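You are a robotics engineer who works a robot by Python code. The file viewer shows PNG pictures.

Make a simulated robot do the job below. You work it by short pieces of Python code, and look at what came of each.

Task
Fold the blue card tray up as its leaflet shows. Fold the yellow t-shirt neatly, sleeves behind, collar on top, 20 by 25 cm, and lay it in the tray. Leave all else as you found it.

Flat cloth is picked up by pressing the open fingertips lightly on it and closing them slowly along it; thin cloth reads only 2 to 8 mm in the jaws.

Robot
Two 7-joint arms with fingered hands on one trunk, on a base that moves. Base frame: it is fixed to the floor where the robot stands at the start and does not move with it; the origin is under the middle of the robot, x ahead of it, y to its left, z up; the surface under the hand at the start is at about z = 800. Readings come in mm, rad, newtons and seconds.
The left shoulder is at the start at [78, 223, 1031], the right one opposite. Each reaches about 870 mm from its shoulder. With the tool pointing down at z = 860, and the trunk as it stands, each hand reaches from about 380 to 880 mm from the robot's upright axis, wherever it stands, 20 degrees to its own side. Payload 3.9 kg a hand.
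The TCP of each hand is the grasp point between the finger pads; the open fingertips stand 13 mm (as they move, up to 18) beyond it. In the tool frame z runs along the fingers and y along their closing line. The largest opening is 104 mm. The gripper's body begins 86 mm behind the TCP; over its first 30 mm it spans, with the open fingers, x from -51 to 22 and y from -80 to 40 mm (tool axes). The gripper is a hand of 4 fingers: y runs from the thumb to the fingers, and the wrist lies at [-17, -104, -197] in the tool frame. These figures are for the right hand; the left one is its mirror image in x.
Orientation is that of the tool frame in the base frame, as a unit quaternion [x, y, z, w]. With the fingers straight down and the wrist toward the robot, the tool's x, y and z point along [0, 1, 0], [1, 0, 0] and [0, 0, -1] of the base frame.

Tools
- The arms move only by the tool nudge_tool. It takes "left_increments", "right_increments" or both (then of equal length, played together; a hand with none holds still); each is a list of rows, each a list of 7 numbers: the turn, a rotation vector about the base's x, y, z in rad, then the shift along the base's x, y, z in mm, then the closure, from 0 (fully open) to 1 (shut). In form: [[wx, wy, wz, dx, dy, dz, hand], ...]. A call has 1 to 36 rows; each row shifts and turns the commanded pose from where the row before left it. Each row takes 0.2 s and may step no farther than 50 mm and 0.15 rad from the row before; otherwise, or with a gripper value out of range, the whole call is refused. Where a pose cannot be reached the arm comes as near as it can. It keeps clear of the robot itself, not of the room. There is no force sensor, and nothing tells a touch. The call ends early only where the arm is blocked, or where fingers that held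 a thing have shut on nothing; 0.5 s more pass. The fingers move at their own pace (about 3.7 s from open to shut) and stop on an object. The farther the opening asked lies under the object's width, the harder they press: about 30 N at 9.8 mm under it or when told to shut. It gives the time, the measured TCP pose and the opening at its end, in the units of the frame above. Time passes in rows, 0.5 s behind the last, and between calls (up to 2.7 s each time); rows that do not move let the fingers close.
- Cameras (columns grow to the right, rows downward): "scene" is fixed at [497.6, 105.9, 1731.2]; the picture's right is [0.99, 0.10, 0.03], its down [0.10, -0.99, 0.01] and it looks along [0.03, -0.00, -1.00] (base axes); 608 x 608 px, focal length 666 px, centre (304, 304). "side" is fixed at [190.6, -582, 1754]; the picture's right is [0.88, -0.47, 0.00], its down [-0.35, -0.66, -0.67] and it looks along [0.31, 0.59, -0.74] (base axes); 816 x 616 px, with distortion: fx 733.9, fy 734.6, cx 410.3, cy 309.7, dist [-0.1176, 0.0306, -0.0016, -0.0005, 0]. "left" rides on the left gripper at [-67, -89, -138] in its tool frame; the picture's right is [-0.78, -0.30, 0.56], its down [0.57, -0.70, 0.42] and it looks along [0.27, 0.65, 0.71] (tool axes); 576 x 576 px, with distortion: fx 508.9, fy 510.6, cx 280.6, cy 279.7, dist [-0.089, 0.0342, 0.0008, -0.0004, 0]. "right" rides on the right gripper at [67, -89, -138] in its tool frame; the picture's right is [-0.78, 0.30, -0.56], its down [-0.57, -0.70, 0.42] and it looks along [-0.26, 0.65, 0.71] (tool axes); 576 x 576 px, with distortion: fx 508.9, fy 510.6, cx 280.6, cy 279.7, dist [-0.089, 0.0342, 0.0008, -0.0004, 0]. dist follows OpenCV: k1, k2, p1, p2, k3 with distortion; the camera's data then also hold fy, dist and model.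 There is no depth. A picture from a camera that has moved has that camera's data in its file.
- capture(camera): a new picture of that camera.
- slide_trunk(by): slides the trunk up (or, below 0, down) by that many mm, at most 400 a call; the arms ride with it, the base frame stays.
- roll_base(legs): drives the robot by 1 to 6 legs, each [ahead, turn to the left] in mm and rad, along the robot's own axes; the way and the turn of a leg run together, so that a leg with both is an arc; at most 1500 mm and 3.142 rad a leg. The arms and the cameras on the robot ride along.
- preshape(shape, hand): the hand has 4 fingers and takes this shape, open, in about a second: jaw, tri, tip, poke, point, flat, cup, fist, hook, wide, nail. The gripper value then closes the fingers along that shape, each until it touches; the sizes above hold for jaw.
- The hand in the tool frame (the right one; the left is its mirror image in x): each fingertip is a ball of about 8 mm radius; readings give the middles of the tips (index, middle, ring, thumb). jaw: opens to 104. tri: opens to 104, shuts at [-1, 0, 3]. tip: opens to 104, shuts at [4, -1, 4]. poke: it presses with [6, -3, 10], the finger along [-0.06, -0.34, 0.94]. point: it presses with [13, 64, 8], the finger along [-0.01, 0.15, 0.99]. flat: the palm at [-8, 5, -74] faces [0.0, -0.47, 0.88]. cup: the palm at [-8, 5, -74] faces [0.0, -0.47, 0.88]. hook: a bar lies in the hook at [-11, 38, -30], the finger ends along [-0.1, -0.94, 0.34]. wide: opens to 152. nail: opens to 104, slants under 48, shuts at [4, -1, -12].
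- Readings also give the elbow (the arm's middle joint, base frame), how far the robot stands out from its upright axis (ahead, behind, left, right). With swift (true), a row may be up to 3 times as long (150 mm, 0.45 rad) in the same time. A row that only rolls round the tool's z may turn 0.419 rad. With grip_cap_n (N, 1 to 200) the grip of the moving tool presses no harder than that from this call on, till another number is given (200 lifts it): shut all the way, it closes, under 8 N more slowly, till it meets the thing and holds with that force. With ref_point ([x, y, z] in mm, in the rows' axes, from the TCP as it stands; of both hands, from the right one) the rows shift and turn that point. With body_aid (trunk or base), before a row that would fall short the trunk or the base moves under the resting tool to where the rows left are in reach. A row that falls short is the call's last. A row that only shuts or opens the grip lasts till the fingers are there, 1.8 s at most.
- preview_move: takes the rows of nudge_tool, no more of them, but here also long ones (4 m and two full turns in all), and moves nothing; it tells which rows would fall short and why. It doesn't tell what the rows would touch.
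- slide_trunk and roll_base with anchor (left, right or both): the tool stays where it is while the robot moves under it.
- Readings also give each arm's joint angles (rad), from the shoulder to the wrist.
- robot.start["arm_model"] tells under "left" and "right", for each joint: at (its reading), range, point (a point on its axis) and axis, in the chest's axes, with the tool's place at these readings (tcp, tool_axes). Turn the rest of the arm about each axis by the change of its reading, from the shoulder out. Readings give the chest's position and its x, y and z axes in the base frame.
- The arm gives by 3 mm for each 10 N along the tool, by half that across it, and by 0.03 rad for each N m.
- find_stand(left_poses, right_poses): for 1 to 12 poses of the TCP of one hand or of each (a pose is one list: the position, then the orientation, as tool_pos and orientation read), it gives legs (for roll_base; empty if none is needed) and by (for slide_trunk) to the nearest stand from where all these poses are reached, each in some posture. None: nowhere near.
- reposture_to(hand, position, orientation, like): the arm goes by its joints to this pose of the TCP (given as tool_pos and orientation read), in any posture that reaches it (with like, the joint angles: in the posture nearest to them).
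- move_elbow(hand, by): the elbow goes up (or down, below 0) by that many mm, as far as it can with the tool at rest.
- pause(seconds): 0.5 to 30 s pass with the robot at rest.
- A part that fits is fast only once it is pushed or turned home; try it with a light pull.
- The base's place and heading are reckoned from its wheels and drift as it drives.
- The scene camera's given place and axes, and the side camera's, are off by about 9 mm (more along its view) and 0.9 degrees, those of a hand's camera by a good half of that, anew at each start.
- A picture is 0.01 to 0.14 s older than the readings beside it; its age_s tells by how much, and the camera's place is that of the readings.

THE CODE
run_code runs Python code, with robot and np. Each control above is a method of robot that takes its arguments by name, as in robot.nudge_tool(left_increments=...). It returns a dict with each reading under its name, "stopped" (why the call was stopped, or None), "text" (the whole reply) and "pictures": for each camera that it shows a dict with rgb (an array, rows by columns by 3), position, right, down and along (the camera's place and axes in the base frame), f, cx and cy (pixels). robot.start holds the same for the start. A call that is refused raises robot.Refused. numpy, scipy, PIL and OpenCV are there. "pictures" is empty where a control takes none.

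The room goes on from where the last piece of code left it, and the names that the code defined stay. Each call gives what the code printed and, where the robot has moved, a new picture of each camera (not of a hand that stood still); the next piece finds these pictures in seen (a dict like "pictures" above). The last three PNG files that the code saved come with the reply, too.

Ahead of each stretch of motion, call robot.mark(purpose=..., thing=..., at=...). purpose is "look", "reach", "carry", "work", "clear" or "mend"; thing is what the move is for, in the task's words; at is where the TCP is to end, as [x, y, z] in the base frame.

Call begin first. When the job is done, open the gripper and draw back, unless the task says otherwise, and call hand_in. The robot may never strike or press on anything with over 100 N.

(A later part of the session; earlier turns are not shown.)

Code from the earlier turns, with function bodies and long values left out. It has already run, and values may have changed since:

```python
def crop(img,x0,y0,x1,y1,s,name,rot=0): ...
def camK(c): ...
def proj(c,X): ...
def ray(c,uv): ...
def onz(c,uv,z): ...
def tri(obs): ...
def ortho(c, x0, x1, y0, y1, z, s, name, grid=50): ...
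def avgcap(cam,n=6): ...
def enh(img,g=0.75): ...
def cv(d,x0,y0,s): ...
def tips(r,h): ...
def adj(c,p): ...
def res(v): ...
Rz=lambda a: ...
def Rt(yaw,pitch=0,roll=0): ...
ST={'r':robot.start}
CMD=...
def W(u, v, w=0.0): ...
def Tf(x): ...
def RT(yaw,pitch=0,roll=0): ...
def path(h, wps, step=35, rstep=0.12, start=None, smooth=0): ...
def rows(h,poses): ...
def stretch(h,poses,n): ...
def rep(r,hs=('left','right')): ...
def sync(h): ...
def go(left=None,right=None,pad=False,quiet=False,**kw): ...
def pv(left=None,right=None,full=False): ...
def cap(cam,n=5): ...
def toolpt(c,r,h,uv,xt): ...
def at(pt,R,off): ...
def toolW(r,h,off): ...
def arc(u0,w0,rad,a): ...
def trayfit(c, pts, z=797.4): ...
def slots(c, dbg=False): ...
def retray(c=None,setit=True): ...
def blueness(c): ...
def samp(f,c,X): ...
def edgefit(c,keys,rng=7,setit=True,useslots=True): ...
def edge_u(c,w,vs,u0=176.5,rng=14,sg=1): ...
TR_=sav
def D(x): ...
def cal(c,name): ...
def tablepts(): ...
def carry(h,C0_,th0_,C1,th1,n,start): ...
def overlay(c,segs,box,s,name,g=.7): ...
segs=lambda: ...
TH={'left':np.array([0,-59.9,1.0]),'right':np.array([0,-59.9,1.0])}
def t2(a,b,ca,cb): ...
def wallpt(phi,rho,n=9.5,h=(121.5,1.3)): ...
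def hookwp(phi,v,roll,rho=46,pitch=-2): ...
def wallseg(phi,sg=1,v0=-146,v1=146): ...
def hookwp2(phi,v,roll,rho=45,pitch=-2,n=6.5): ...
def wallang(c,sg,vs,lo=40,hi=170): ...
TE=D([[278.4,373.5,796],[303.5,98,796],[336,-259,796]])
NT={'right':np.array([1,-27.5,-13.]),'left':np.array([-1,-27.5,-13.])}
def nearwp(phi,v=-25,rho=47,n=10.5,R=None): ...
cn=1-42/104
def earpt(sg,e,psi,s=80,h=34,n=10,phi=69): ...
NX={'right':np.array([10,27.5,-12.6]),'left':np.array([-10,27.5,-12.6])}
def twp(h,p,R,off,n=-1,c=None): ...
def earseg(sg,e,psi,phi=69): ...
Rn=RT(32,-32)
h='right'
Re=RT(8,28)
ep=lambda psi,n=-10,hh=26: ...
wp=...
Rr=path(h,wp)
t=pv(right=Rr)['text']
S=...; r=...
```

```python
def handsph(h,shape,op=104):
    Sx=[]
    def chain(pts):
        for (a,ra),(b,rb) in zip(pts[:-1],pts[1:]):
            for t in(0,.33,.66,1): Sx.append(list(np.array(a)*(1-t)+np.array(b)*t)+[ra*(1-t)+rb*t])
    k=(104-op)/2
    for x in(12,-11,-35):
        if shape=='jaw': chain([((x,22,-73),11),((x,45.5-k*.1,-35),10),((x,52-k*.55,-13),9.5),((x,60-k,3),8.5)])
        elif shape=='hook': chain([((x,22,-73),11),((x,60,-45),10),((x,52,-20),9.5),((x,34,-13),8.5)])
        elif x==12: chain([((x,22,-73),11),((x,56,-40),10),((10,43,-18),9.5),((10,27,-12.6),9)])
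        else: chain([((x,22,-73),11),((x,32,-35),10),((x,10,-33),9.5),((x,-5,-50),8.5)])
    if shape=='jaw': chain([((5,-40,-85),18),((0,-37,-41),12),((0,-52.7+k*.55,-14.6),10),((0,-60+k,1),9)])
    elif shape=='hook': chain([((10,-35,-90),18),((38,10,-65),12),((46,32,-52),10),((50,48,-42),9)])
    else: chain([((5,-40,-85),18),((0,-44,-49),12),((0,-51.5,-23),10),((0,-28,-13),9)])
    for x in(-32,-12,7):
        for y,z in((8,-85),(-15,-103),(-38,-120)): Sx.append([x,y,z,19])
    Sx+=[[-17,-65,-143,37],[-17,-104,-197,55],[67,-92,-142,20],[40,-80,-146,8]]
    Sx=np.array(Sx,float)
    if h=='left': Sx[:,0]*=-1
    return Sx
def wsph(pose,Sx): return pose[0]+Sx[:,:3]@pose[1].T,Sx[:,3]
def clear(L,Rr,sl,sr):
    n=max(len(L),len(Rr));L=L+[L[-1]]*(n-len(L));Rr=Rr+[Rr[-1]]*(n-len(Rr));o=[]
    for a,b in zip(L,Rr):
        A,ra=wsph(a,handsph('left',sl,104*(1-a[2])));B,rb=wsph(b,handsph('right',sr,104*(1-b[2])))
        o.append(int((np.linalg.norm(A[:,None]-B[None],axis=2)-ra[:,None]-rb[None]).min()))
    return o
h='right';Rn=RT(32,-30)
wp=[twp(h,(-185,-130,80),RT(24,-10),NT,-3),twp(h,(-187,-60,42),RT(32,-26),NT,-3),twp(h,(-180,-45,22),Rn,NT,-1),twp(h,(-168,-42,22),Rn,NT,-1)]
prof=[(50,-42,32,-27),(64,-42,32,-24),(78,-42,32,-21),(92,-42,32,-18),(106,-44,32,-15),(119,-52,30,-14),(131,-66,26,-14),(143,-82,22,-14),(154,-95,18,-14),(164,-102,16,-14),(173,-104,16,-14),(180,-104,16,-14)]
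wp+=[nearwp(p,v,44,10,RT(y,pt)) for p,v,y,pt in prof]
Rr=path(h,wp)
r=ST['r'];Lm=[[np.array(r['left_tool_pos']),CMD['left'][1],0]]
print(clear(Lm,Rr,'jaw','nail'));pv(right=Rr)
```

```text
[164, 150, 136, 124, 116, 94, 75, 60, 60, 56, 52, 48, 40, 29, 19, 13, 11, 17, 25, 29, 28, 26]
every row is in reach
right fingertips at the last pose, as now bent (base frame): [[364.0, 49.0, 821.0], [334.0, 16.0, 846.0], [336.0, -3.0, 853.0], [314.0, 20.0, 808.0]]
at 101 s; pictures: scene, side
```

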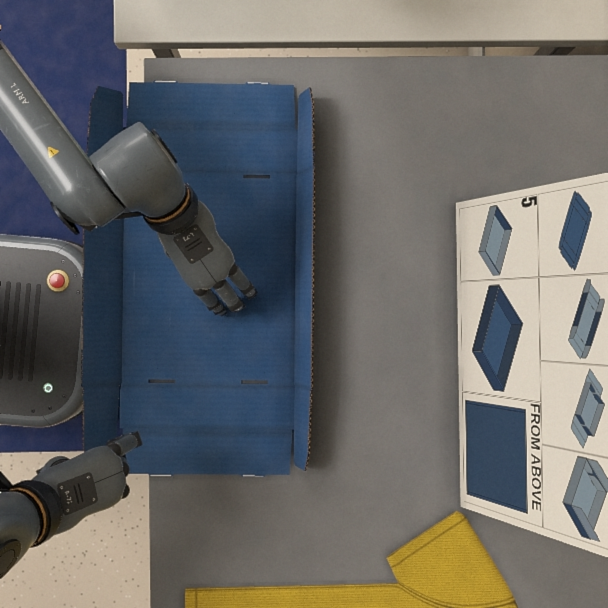

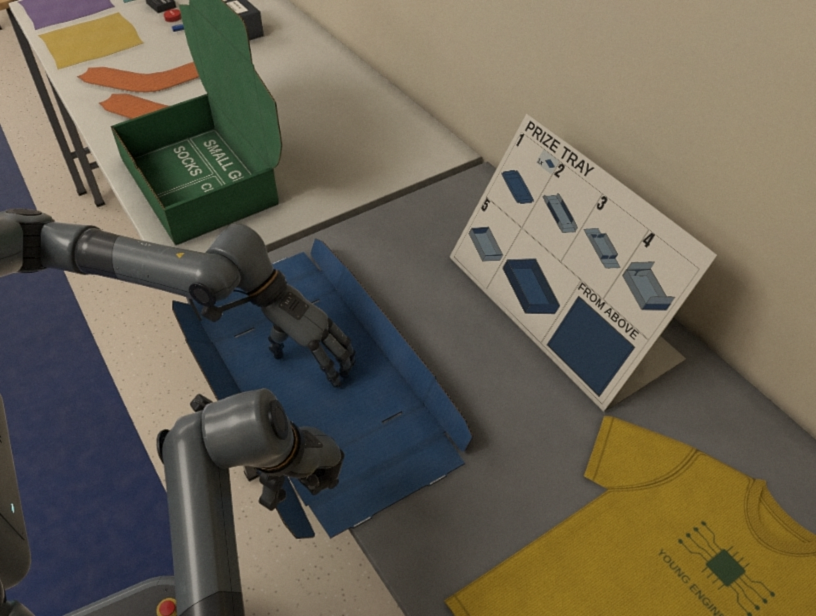

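```python
def nearwp2(p,v,y,pt,du):
    w=nearwp(p,v,44,10,RT(y,pt));return (w[0]+Rz(np.radians(TR_['th']))@[du,0,0],)+w[1:]
wp=wp[:4]+[nearwp2(p,v-(4 if p>100 else 0),y,pt,np.interp(p,[60,120],[0,7])) for p,v,y,pt in prof[:-2]]
Rr=path(h,wp);print(clear(Lm,Rr,'jaw','nail'))
robot.mark(purpose='work',thing='blue card tray: near long wall',at=Rr[-1][0].tolist())
r=go(right=Rr);rep(r,['left'])
S={k:cap(k) for k in ['scene','side']}
edgefit(S['scene'],['L','R','Ls','Rs'],rng=14);edgefit(S['scene'],['L','R','Ls','Rs'])
print(Tf(tips(r,'right')).round(1))
overlay(S['side'],[wallseg(p,-1,-146,-110) for p in(130,140,150,160,170,180)]+[[W(-121.5,-146),W(-121.5,146)]],(200,350,400,570),5,'b.png')
```

```text
[164, 150, 136, 124, 116, 94, 75, 60, 60, 56, 52, 49, 38, 26, 17, 7, 9, 16, 26, 30]
right [344.1, 30.3, 814.6] err [-2.3  0.2  0.1] [0.001 0.008 0.007] open 42.7 tips [[10.0, 27.5, -12.6], [-11.0, -4.3, -46.6], [-30.4, -7.1, -54.2], [-0.7, -29.5, -12.7]]
t 106.0 stopped None
left [378.8, 144.3, 808.9] err [ 3.8 -1.  11. ] [ 0.01  -0.008 -0.008] open 88.7 tips [[-11.6, 58.9, 3.0], [10.9, 59.9, 3.5], [34.9, 59.7, 0.5], [-1.2, -55.7, 0.1]]
t 106.0 stopped None
tray [400.5 129.9 797.4] 8.53 d [14.9 -3. ] 4.56 {np.str_('Ls'): (9, -0.1), np.str_('R'): (13, -0.6), np.str_('L'): (9, -11.0)}
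tray [411.1 133.  797.4] 11.21 d [11.   1.5] 2.67 {np.str_('Ls'): (7, 0.0), np.str_('R'): (10, -0.2), np.str_('L'): (6, -1.0)}
[[ -63.8  -74.1   35.9]
 [ -98.9 -101.2   61.5]
 [-100.2 -121.1   68.1]
 [-116.8  -93.5   22.6]]
at 106 s; pictures: scene, right, side, b.png
```

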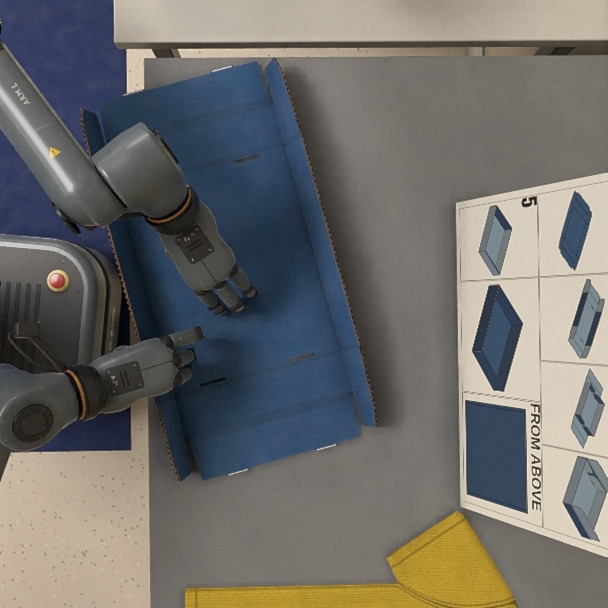

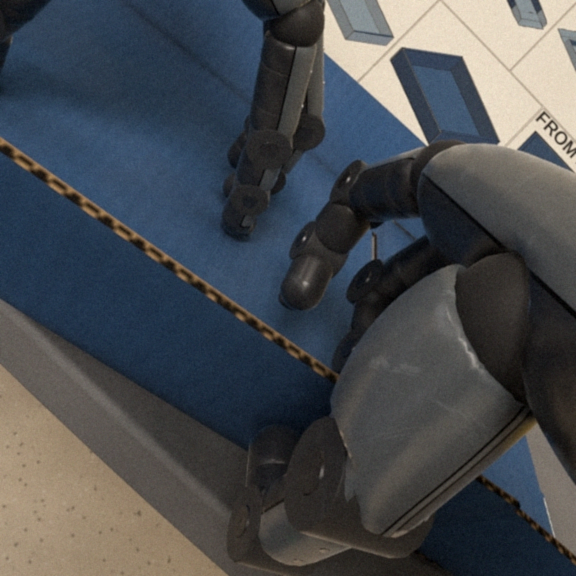

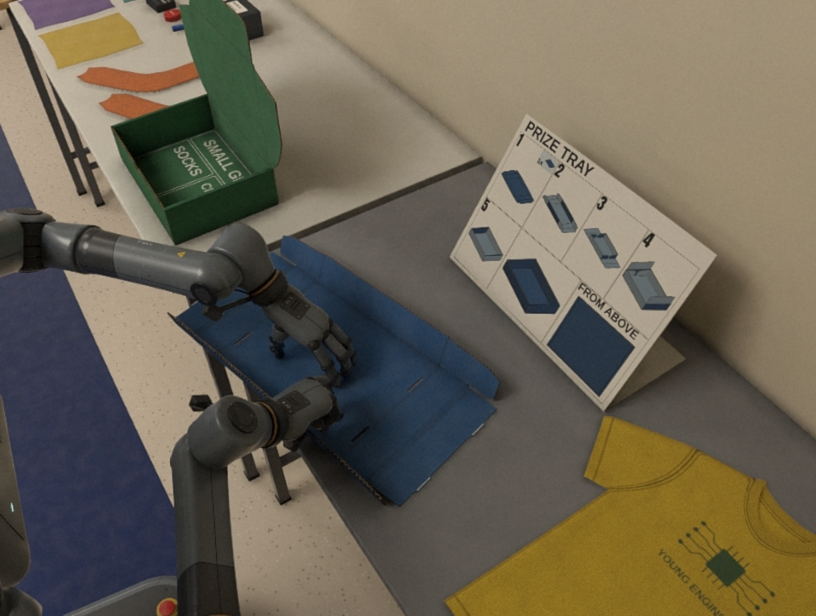

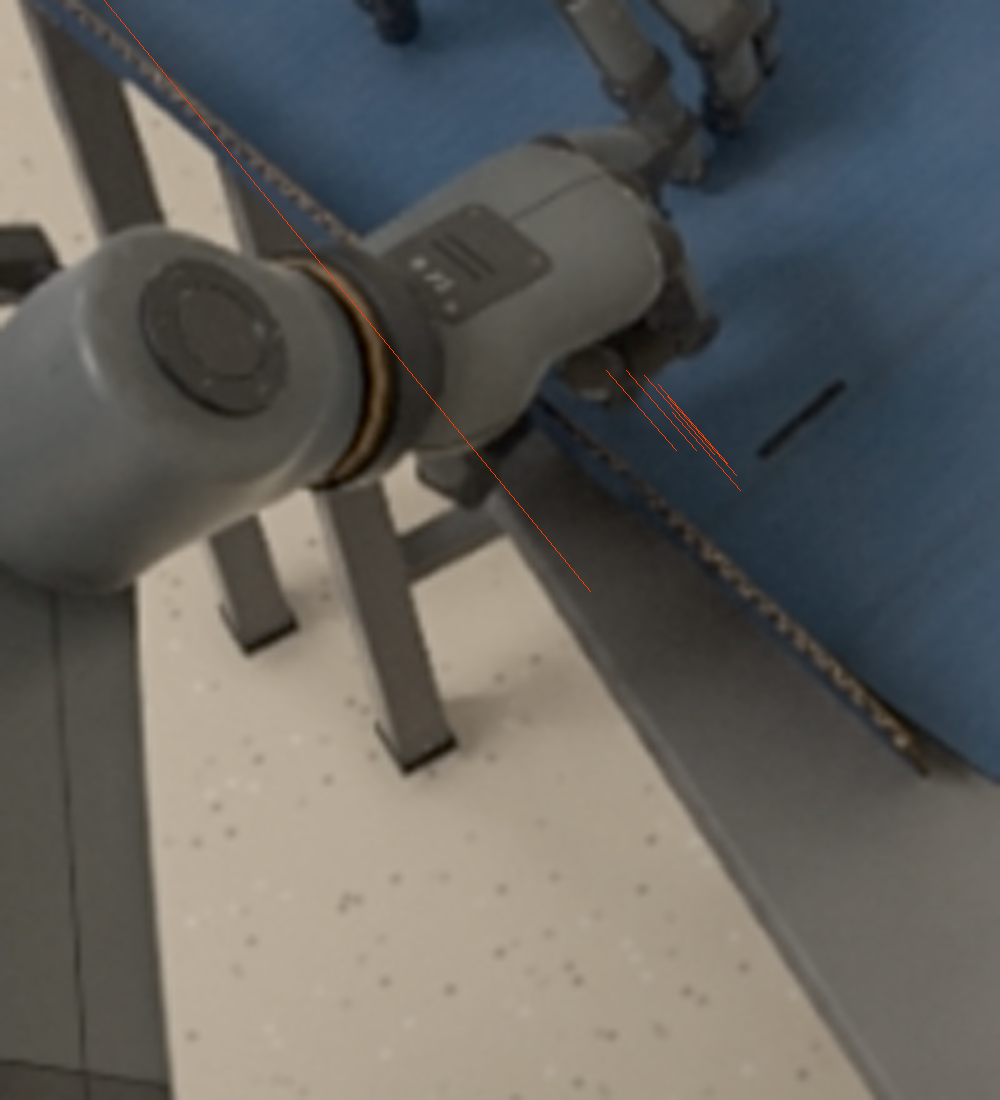

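```python
Cn,th,e=trayfit(S['scene'],{(63.5,142.4):(246,158.5),(63.5,-142.4):(301,357.5),(-63.5,-142.4):(214,381.5),(63.5,271):(222.5,68.5),(-63.5,271):(134,93.5),(63.5,-272):(326.5,448),(-63.5,-272):(238,472)})
print(Cn,th,e);TR_['C'],TR_['th']=Cn,th
edgefit(S['scene'],['L','R','Ls','Rs'])
print(Tf(tips(r,'right')).round(1),Tf(tips(r,'left')).round(1),Tf(TE).round(1))
print(wallang(S['scene'],-1,np.arange(-150,-110,1)),wallang(S['scene'],1,np.arange(-150,-10,1)))
```

```text
[412.8686218  145.77597218 797.4       ] 19.966670563773885 1.496984901592839
tray [412.4 145.3 797.4] 20.03 d [-0.6 -0.3] 0.07 {np.str_('R'): (29, -0.4), np.str_('L'): (23, -1.1), np.str_('Ls'): (7, -0.1), np.str_('s'): (30, 0.0), np.str_('Rs'): (17, -0.5)}
[[ -79.9  -74.6   35.9]
 [-118.6  -95.9   61.5]
 [-123.  -115.4   68.1]
 [-135.2  -85.6   22.6]] [[-25.8 -49.2   9.2]
 [ -4.  -43.6   9. ]
 [ 18.8 -36.4  12.3]
 [-49.3  63.5  10.6]] [[ -47.9  257.7   -1.4]
 [-119.6   -9.5   -1.4]
 [-212.5 -355.7   -1.4]]
(77.0, 2.1) (68.0, 17.3)
at 106 s; pictures: none, as the robot has not moved
```

```python
Ct=np.array([391.,70,797.4]);tht=5.0
def Wt(u,v,w=0): return Ct+Rz(np.radians(tht))@np.array([u,v,w],float)
h='right';Rw=Rt(tht+20,-26)
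wp=[twp(h,(-152,-86,26),CMD['right'][1],NT,-1),twp(h,(-178,-86,30),CMD['right'][1],NT,-2),twp(h,(-192,-90,85),RT(5,-20),NT,-3),(at(Wt(-222,-20,85),Rw,NT[h]),Rw,cn,-6)]
Rr=path(h,wp,smooth=1)
Rl=RT(0,10);cp=1-46/104
L=path('left',[(None,None,0,-3),(CMD['left'][0]+[0,0,25],None,0.05,-1),(W(60,10,88),RT(-28,4),.3,-4),(W(136,0,85),Rl,cp,-4),(W(135,0,36),Rl,cp,-3)],smooth=1)
print(clear(L,Rr,'jaw','nail'));pv(L,Rr+[Rr[-1]]*(len(L)-len(Rr)))
robot.mark(purpose='mend',thing='blue card tray: set it square again',at=L[-1][0].tolist())
r=go(L,Rr,pad=True,grip_cap_n=12)
S={k:cap(k) for k in ['scene']}
edgefit(S['scene'],['L','R','Ls','Rs']);print(Tf(tips(r,'left')).round(1))
```

```text
[46, 57, 65, 74, 90, 107, 96, 91, 99, 116, 141, 172, 194, 216, 232, 241, 238, 231, 225]
every row is in reach
left fingertips at the last pose, as now bent (base frame): [[598.0, 200.0, 819.0], [590.0, 221.0, 818.0], [583.0, 244.0, 821.0], [487.0, 170.0, 841.0]]
right fingertips at the last pose, as now bent (base frame): [[214.0, 60.0, 905.0], [183.0, 22.0, 922.0], [186.0, 3.0, 928.0], [170.0, 28.0, 881.0]]
left [539.6, 191.0, 832.6] err [ 0.3 -0.6 -0.8] [-0.004  0.    -0.004] open 45.5 tips [[-10.3, 31.1, 3.3], [11.2, 30.8, 4.8], [31.9, 31.3, 1.3], [-0.6, -31.8, 3.1]]
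right [200.0, 42.0, 882.2] err [ 0.4 -0.7 -0.6] [-0.001  0.001 -0.001] open 41.9 tips [[10.0, 27.5, -12.6], [-11.0, -4.3, -46.6], [-30.4, -7.1, -54.2], [1.1, -28.7, -13.5]]
t 113.1 stopped None
tray [412.8 145.5 797.4] 20.14 d [0.4 0. ] 0.1 {np.str_('R'): (29, -0.4), np.str_('L'): (24, -1.0), np.str_('Ls'): (9, -0.0), np.str_('s'): (30, -0.1), np.str_('Rs'): (17, 0.1)}
[[164.7 -11.5  26.5]
 [164.3  10.   25. ]
 [165.5  30.7  28.3]
 [102.9  -1.4  37.7]]
at 113 s; pictures: scene, right, left, side
```

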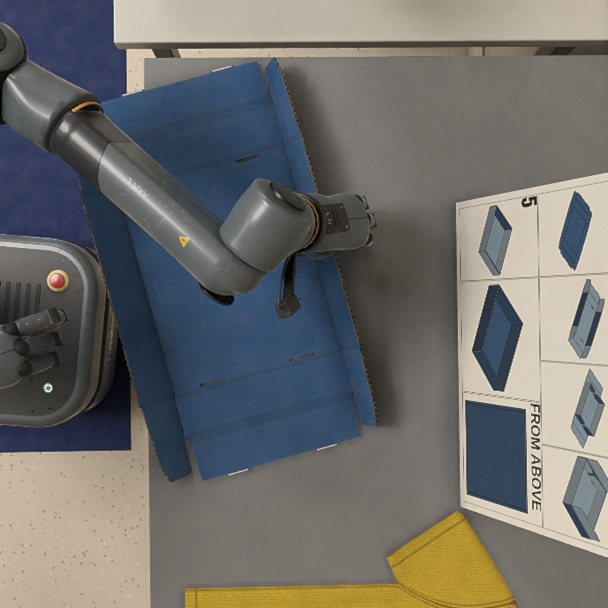

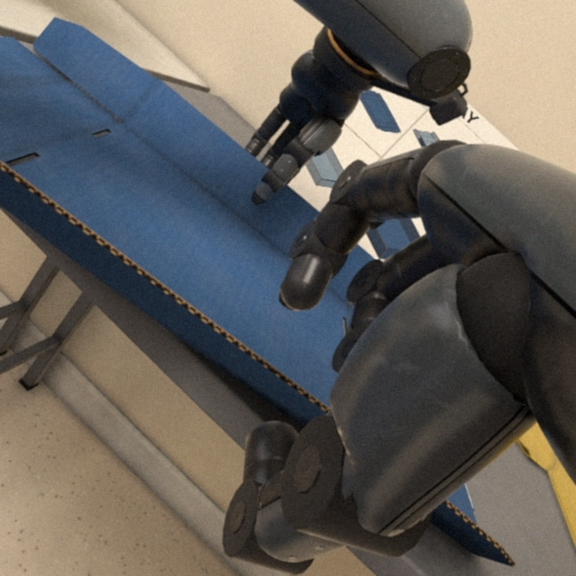

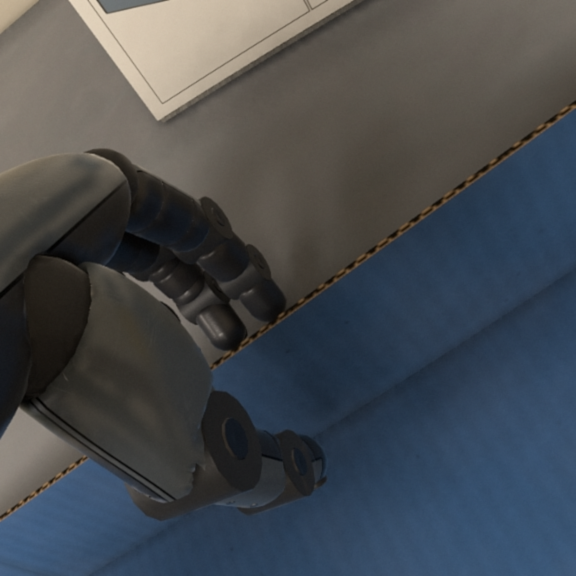

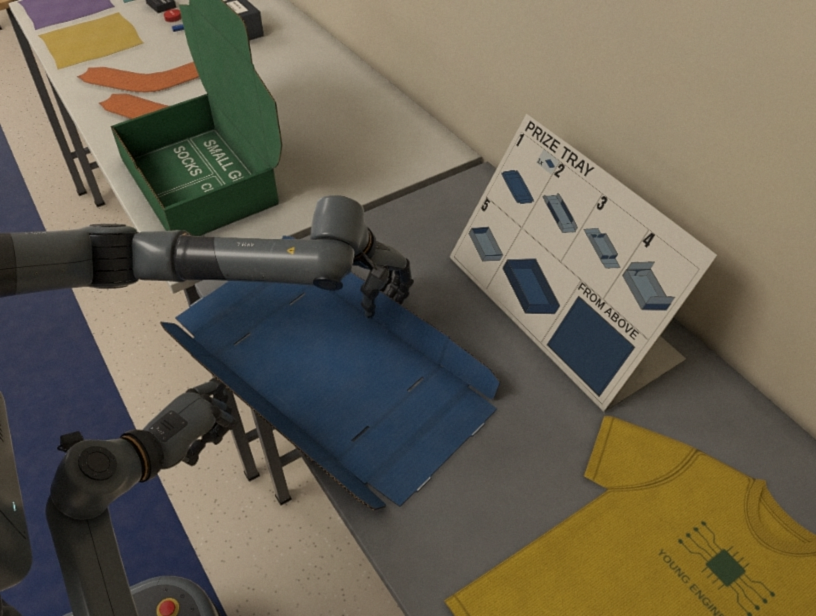

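```python
cpin=1-1/104
pl=path('left',[(W(134,0,36),None,cpin,-2),(None,None,cpin,-1),(None,None,cpin,-4)])
r=go(pl,grip_cap_n=12)
L=carry('left',TR_['C'],TR_['th'],Ct,tht,9,CMD['left'])
robot.mark(purpose='carry',thing='blue card tray',at=L[-1][0].tolist())
r=go(L)
TR_['C'],TR_['th']=Ct.copy(),tht
S={k:cap(k) for k in ['scene']}
edgefit(S['scene'],['L','R','Ls','Rs'],rng=14);edgefit(S['scene'],['L','R','Ls','Rs']);print(Tf(tips(r,'left')).round(1),Tf(TE).round(1))
overlay(S['scene'],segs(),(50,100,400,560),2.3,'a.png')
```

```text
left [538.8, 191.0, 832.5] err [ 0.2 -0.6 -0.9] [-0.005  0.003 -0.007] open 0.0 tips [[-6.7, 6.4, 4.3], [10.6, 6.8, 3.1], [28.7, 6.1, 1.0], [0.2, -7.9, 3.0]]
t 116.3 stopped None
left [525.1, 81.0, 832.6] err [ 0.6 -0.7 -0.8] [-0.     0.003 -0.004] open 0.0 tips [[-6.7, 6.4, 4.3], [10.6, 6.8, 3.1], [30.6, 5.5, 0.4], [-0.3, -8.3, 2.9]]
t 118.6 stopped None
tray [393.2  66.3 797.4] 6.72 d [ 1.8 -3.9] 1.72 {np.str_('R'): (27, -0.7), np.str_('L'): (28, -0.9), np.str_('Ls'): (9, 0.3), np.str_('s'): (30, -0.1), np.str_('Rs'): (11, 0.3)}
tray [393.1  66.3 797.4] 6.73 d [-0.  0.] 0.01 {np.str_('R'): (29, -0.5), np.str_('L'): (28, -0.7), np.str_('Ls'): (9, 0.2), np.str_('s'): (30, 0.2), np.str_('Rs'): (12, 0.8)}
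[[138.1  -7.8  29.8]
 [139.3   9.5  31. ]
 [139.2  29.5  33.8]
 [124.1  -0.9  33.8]] [[ -77.5  316.    -1.4]
 [ -85.8   39.5   -1.4]
 [ -96.5 -318.8   -1.4]]
at 119 s; pictures: scene, left, side, a.png
```

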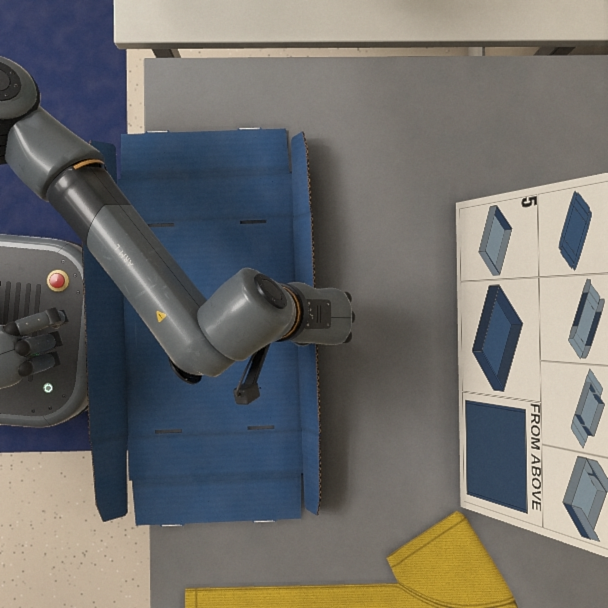

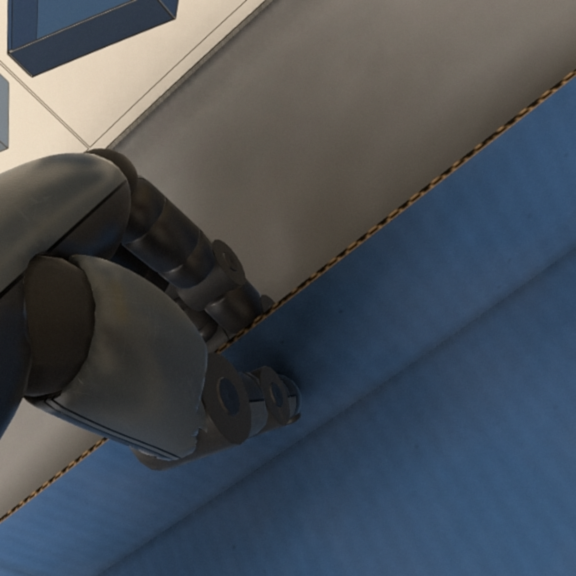

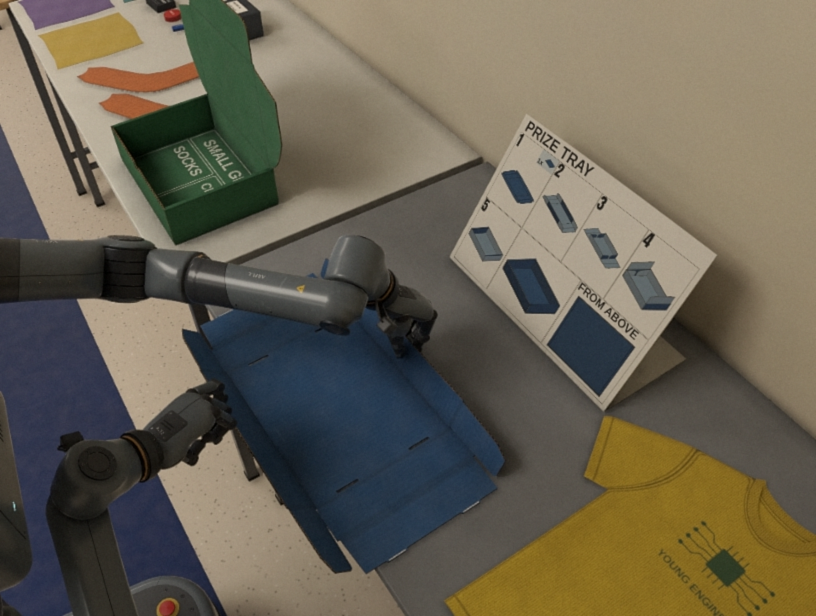

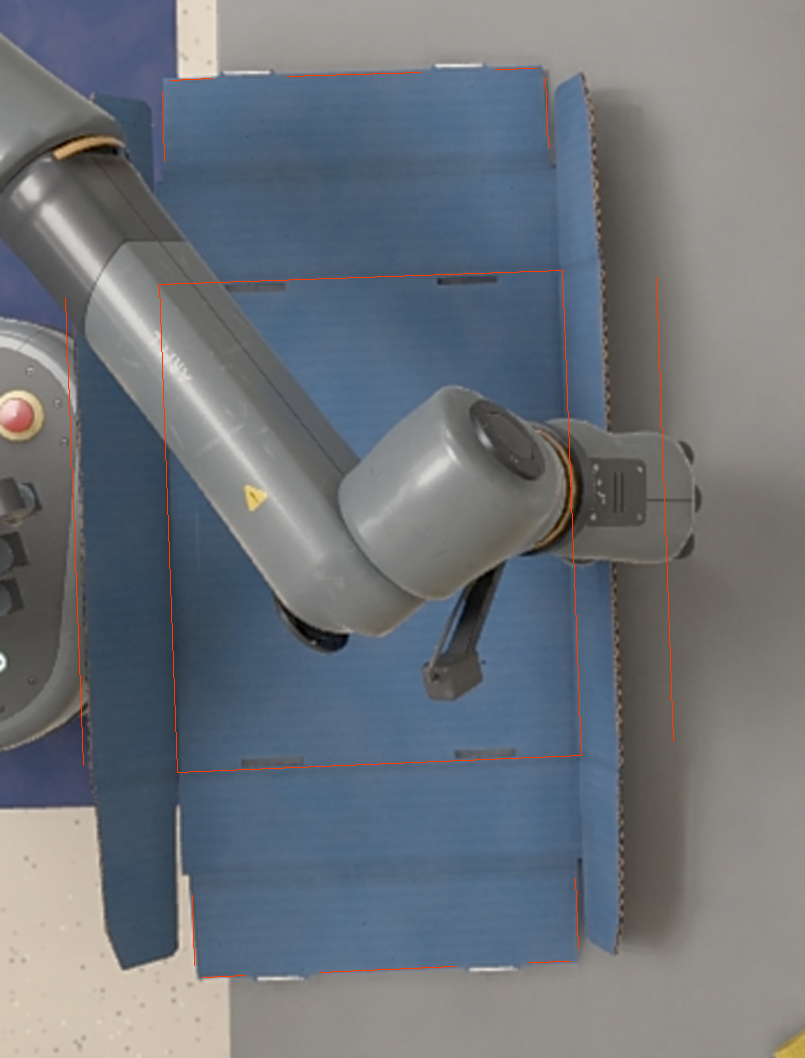

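```python
S={k:cap(k) for k in ['right','side']}
def wall_from_px(c,px,sg=-1):
    p,v=ray(c,[px]);p=Tf(p);v=Tf(v[0]+TR_['C'])
    A=v[0]**2+v[2]**2;B=2*((p[0]-sg*121.5)*v[0]+(p[2]-2)*v[2]);Cq=(p[0]-sg*121.5)**2+(p[2]-2)**2-55.5**2
    return [((p+v*t.real).round(1).tolist(),float(np.degrees(np.arctan2((p+v*t.real)[2]-2,sg*(p+v*t.real)[0]-121.5)).round(1))) for t in np.roots([A,B,Cq])]
overlay(S['right'],[wallseg(p,-1,-40,100) for p in(40,50,60)],(0,0,576,576),1.6,'a.png')
Rl=RT(0,-3)
def lth(u,w,v=0,R=None): R=Rl if R is None else R;return at(W(u,v,w),R,TH['left'])
L1=path('left',[(W(131,0,36),None,.8,-2),(W(122,0,32),RT(0,4),.35,-7),(lth(50,14),Rl,0,-6),(lth(50,7.5),Rl,0,-2)])
h='right';du=-10
def nw(p,v,y,pt,rho=45):
    w=nearwp(p,v,rho,10,RT(y,pt));return (w[0]+Rz(np.radians(TR_['th']))@[du,0,0],)+w[1:]
Rn=RT(20,-30)
R1=path(h,[twp(h,(-195,5,50),Rn,NT,-6),twp(h,(-192,8,17),Rn,NT,-5),twp(h,(-172,10,17),Rn,NT,-6)])
L2=path('left',[(lth(-1.5,7.5),Rl,0,-5),(lth(-1.5,3.5),Rl,0,-2)],start=L1[-1])
R2=path(h,[nw(p,10,20,-30) for p in(46,54,62,70,78,82,86)],start=R1[-1])
R3=path(h,[nw(p,10,20,-30) for p in(96,108,120,132,143,153,162)],start=R2[-1])
print(len(L1),len(R1));print(clear(L1+L2,R1+R2+R3,'jaw','nail'));pv(L1+L2+[L2[-1]]*7,R1+R2+R3)
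```

```text
17 17
[186, 184, 178, 173, 167, 162, 161, 160, 159, 155, 152, 142, 132, 122, 113, 108, 104, 88, 75, 63, 51, 41, 37, 33, 29, 26, 20, 16, 15, 17, 20]
right hand would fall short: row 25, 26, 27 (row 25: the arm would meet the other arm; short by 8.0 mm and 0.0 rad; another posture of the arm reaches the last pose; with body_aid the robot looks for a place from which the rows are in reach)
left fingertips at the last pose, as now bent (base frame): [[459.0, 67.0, 800.0], [457.0, 85.0, 801.0], [454.0, 103.0, 804.0], [444.0, 72.0, 801.0]]
right fingertips at the last pose, as now bent (base frame): [[341.0, 95.0, 848.0], [311.0, 56.0, 862.0], [313.0, 36.0, 867.0], [300.0, 65.0, 821.0]]
at 119 s; pictures: scene, side, a.png
```

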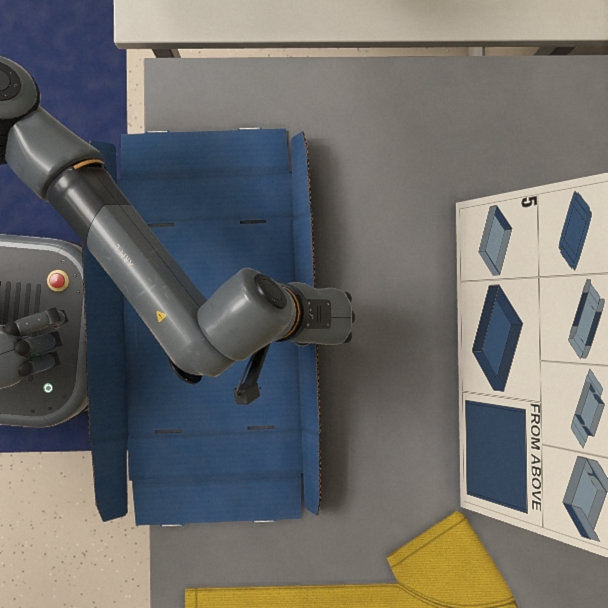

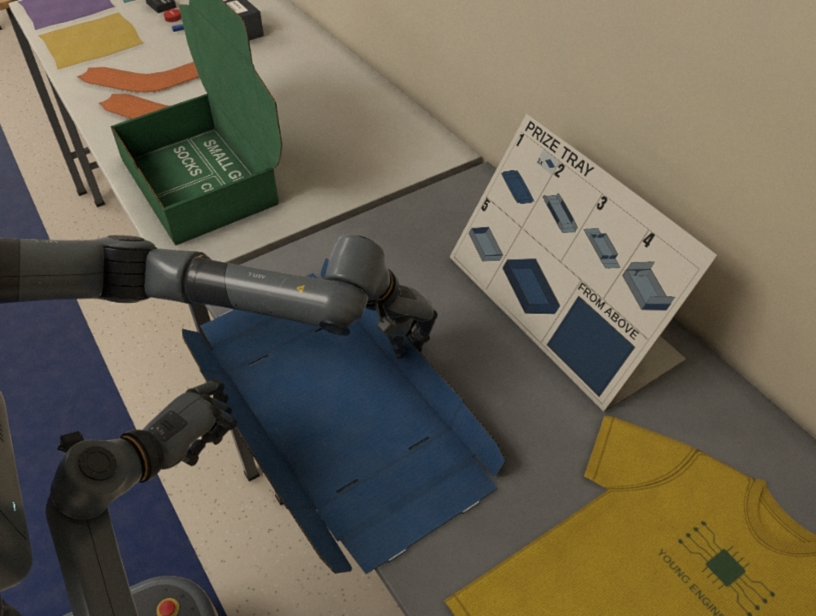

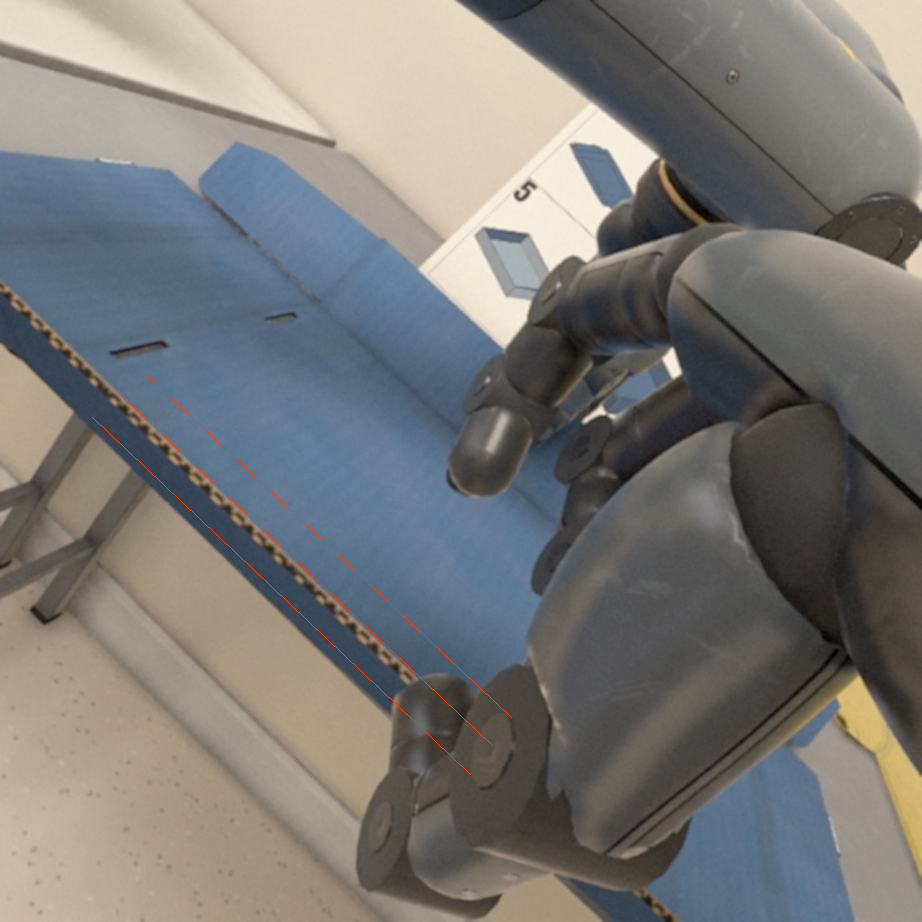

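```python
Rl=RT(0,-4,-11)
L1=path('left',[(W(131,0,36),None,.8,-2),(W(122,0,32),RT(0,4,-4),.35,-7),(lth(50,14),Rl,0,-6),(lth(50,7.5),Rl,0,-2)])
def nw(p,v,y,pt,rho=45,roll=8):
    w=nearwp(p,v,rho,10,RT(y,pt,roll));return (w[0]+Rz(np.radians(TR_['th']))@[du,0,0],)+w[1:]
Rn=RT(24,-32,8)
R1=path(h,[twp(h,(-195,5,50),Rn,NT,-6),twp(h,(-192,6,17),Rn,NT,-5),twp(h,(-172,6,17),Rn,NT,-6)])
L2=path('left',[(lth(0,7.5),Rl,0,-5),(lth(0,3.5),Rl,0,-2)],start=L1[-1])
R2=path(h,[nw(p,6,24,-32) for p in(46,54,62,70,78,82,86)],start=R1[-1])
R3=path(h,[nw(p,6,24,pt) for p,pt in[(96,-32),(108,-32),(120,-31),(132,-28),(143,-24),(153,-20),(162,-17)]],start=R2[-1])
print(clear(L1+L2,R1+R2+R3,'jaw','nail'));pv(L1+L2+[L2[-1]]*7,R1+R2+R3)
print(Tf(L2[-1][0]+np.array([[-11.6,58.9,3],[11,59.9,4],[35,59.7,.5],[0,-60,1]])@Rl.T).round(1))
```

```text
[186, 185, 179, 173, 168, 162, 161, 159, 158, 153, 148, 137, 126, 116, 105, 100, 96, 81, 67, 54, 42, 31, 27, 23, 19, 16, 14, 8, 7, 12, 16]
every row is in reach
left fingertips at the last pose, as now bent (base frame): [[460.0, 66.0, 803.0], [459.0, 84.0, 801.0], [456.0, 103.0, 800.0], [445.0, 72.0, 802.0]]
right fingertips at the last pose, as now bent (base frame): [[342.0, 96.0, 838.0], [322.0, 54.0, 858.0], [328.0, 35.0, 862.0], [300.0, 60.0, 821.0]]
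[[ 1.185e+02 -1.180e+01  1.200e+01]
 [ 1.199e+02  1.020e+01  6.800e+00]
 [ 1.197e+02  3.450e+01  5.700e+00]
 [-1.000e-01 -0.000e+00  3.500e+00]]
at 119 s; pictures: scene, side
```

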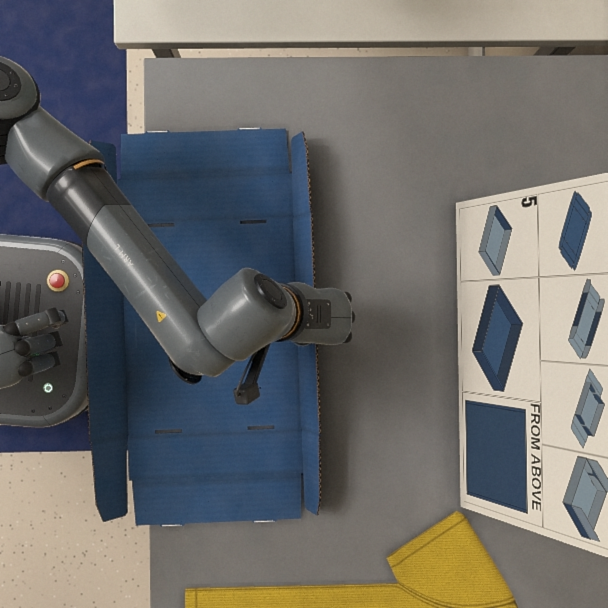

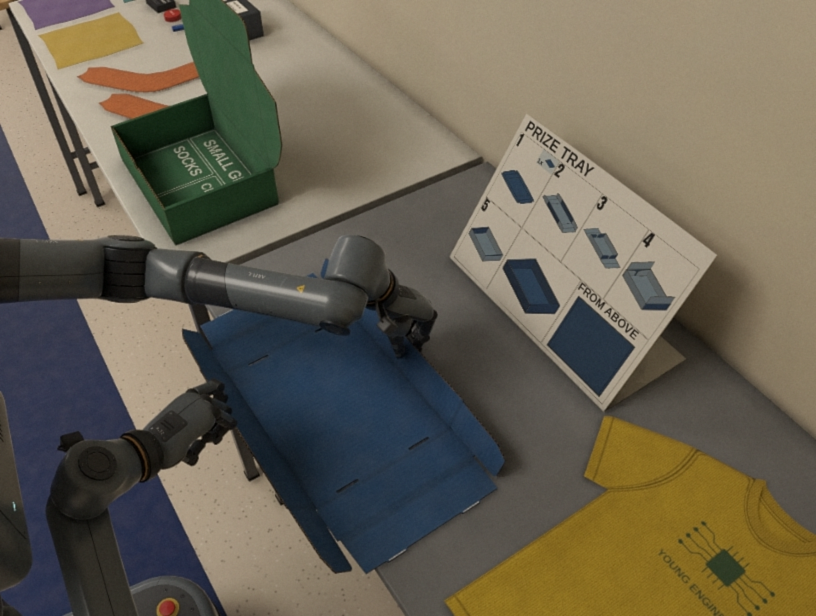

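```python
robot.mark(purpose='reach',thing='blue card tray: both long walls',at=L1[-1][0].tolist())
r=go(L1,R1,grip_cap_n=200)
robot.mark(purpose='work',thing='blue card tray: near long wall',at=R2[-1][0].tolist())
r=go(L2,R2)
S={k:cap(k) for k in ['scene']}
edgefit(S['scene'],['L','R','Ls','Rs'],rng=16);edgefit(S['scene'],['L','R','Ls','Rs']);print(Tf(tips(r,'left')).round(1),Tf(tips(r,'right')).round(1),Tf(TE).round(1))
print(wallang(S['scene'],-1,np.arange(-150,-110,1)),wallang(S['scene'],1,np.arange(-150,-70,1)))
```

```text
left [503.1, 78.7, 811.2] err [ 1.1 -0.7  1.1] [-0.002  0.004 -0.002] open 101.5 tips [[-12.2, 59.9, 2.3], [10.5, 60.3, 4.2], [35.1, 60.5, 1.0], [0.4, -61.1, 1.3]]
right [248.0, 68.3, 817.1] err [ 0.8  0.1 -0.8] [-0.005  0.001  0.004] open 41.9 tips [[10.0, 27.5, -12.6], [-10.9, -3.2, -45.7], [-30.4, -7.1, -54.2], [1.1, -28.7, -13.5]]
t 122.5 stopped None
left [454.6, 73.0, 811.6] err [ 2.2 -0.5  5.5] [-0.006  0.007  0.001] open 96.1 tips [[-11.6, 58.0, 3.2], [10.5, 60.3, 4.2], [35.1, 60.5, 1.0], [0.0, -58.8, 1.1]]
right [272.0, 71.4, 844.3] err [-2.4 -0.1 -2.1] [-0.005  0.003  0.003] open 43.0 tips [[10.0, 27.5, -12.6], [-10.9, -3.2, -45.7], [-30.4, -7.1, -54.2], [0.7, -30.8, -12.6]]
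t 125.2 stopped None
tray [387.5  60.1 797.4] 5.72 d [-6.3 -5.5] -1.01 {np.str_('R'): (26, -0.8), np.str_('L'): (27, -0.9), np.str_('Ls'): (4, 10.6), np.str_('s'): (40, -0.0), np.str_('Rs'): (18, -1.2)}
tray [386.3  59.9 797.4] 5.36 d [-1.2 -0.1] -0.36 {np.str_('R'): (27, -0.4), np.str_('L'): (27, -1.1), np.str_('Ls'): (9, -2.7), np.str_('s'): (40, 0.2), np.str_('Rs'): (18, -1.1)}
[[127.4  -3.9  16.9]
 [129.5  17.6  11.8]
 [129.2  42.4  10.1]
 [ 10.6   5.    9.5]] [[-101.8   36.5   73.1]
 [-128.6   -4.4   82.5]
 [-125.4  -25.6   85.4]
 [-141.9    7.    41.4]] [[ -77.7  319.8   -1.4]
 [ -79.3   43.1   -1.4]
 [ -81.5 -315.3   -1.4]]
(79.0, 11.9) (110.0, 21.3)
at 125 s; pictures: scene, right, left, side
```

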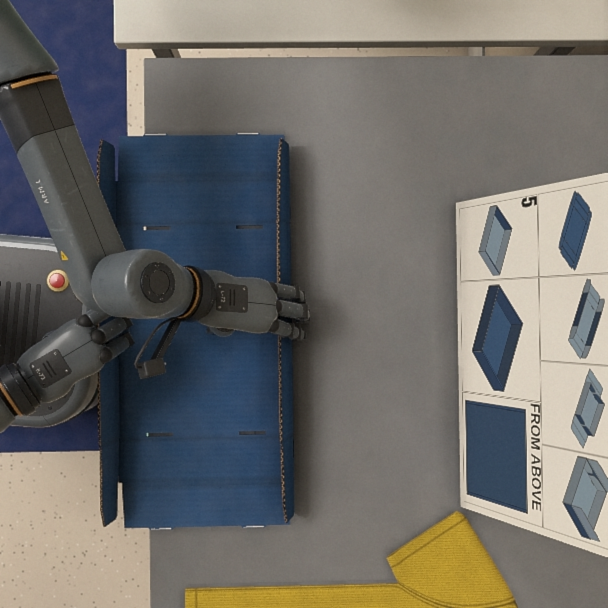

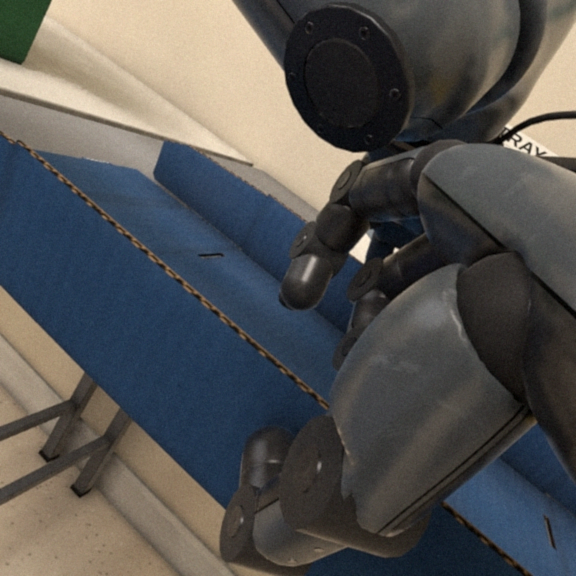

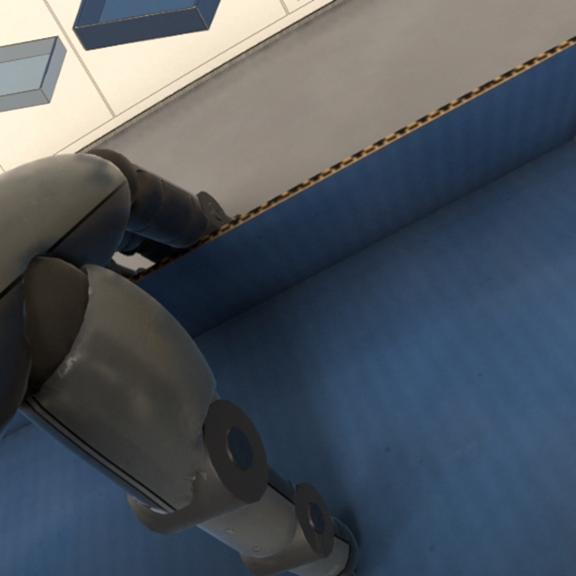

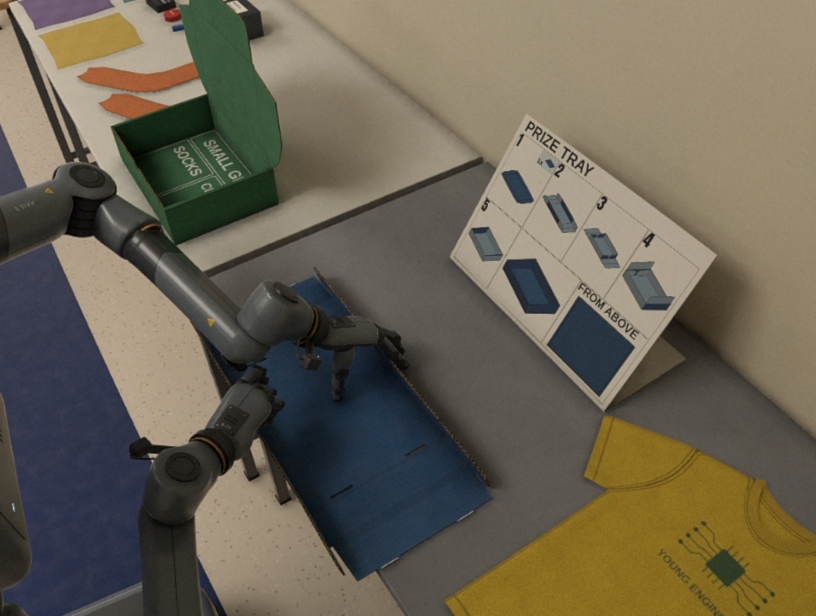

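```python
du=1.5
R3=path(h,[nw(p,8,24,pt,46) for p,pt in[(96,-32),(108,-33),(120,-32),(132,-29),(143,-25),(153,-21),(162,-17)]])
Lm=[[np.array(ST['r']['left_tool_pos']),CMD['left'][1],0]]
print(clear(Lm,R3,'jaw','nail'));t=pv(right=R3)['text']
if t.startswith('every'):
    robot.mark(purpose='work',thing='blue card tray: near long wall',at=R3[-1][0].tolist())
    r=go(right=R3);rep(r,['left'])
    S={k:cap(k) for k in ['scene','side']}
    edgefit(S['scene'],['L','R','Ls','Rs'],rng=12);edgefit(S['scene'],['L','R','Ls','Rs']);print(Tf(tips(r,'right')).round(1))
    overlay(S['side'],[wallseg(p,-1,-146,-110) for p in(130,140,150,160,170,180)]+[[W(-121.5,-146),W(-121.5,146)]],(240,420,440,600),5,'b.png')
```

```text
[22, 19, 14, 9, 9, 15, 20]
right hand would fall short: row 1, 2 (row 1: the arm would meet the other arm; short by 3.0 mm and 0.0 rad; another posture of the arm reaches the last pose; with body_aid the robot looks for a place from which the rows are in reach)
right fingertips at the last pose, as now bent (base frame): [[349.0, 94.0, 838.0], [328.0, 53.0, 859.0], [333.0, 33.0, 863.0], [305.0, 58.0, 821.0]]
at 127 s; pictures: scene, left, side
```

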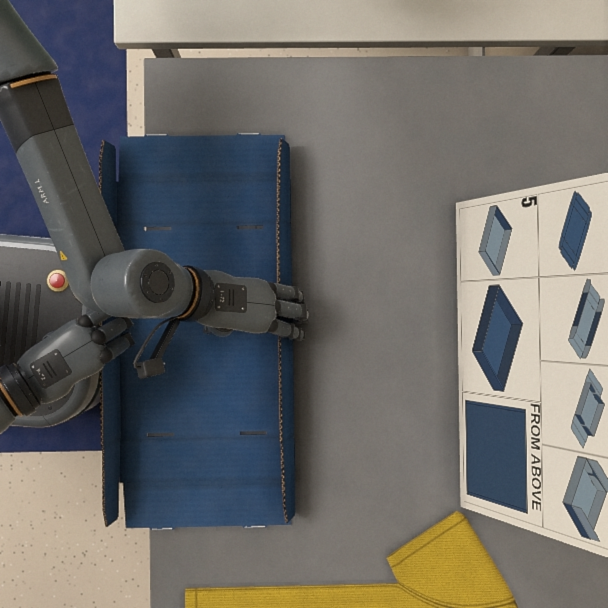

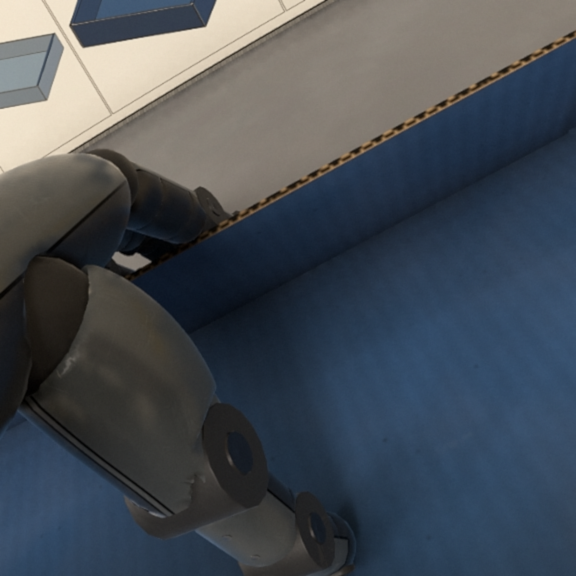

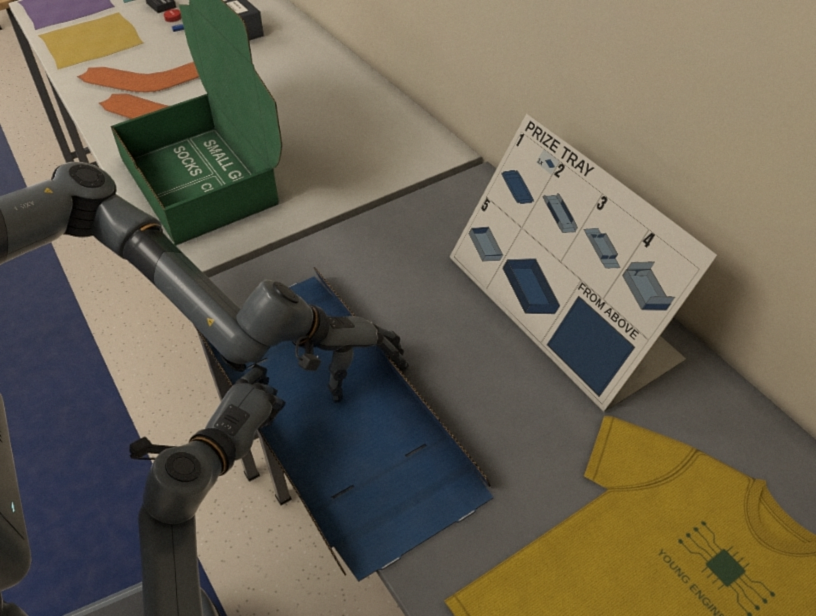

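```python
for v,y,pts in[(2,20,(-27,-24,-22,-21,-19,-17,-16)),(-3,16,(-28,-26,-25,-24,-21,-18,-16)),(-6,24,(-30,-30,-30,-28,-24,-20,-17)),(2,12,(-30,-30,-28,-26,-22,-19,-16))]:
    R3=path(h,[nw(p,v,y,pt,45) for p,pt in zip((96,108,120,132,143,153,162),pts)])
    print(v,y,clear(Lm,R3,'jaw','nail'),robot.preview_move(right_increments=rows('right',R3))['text'].split('\n')[0])
```

```text
2 20 [28, 28, 19, 14, 12, 15, 19, 18] every row is in reach
-3 16 [28, 30, 22, 16, 14, 16, 15, 13] every row is in reach
-6 24 [28, 25, 18, 14, 14, 19, 19] every row is in reach
2 12 [27, 28, 22, 15, 12, 14, 14, 11] every row is in reach
at 129 s; pictures: scene, side
```

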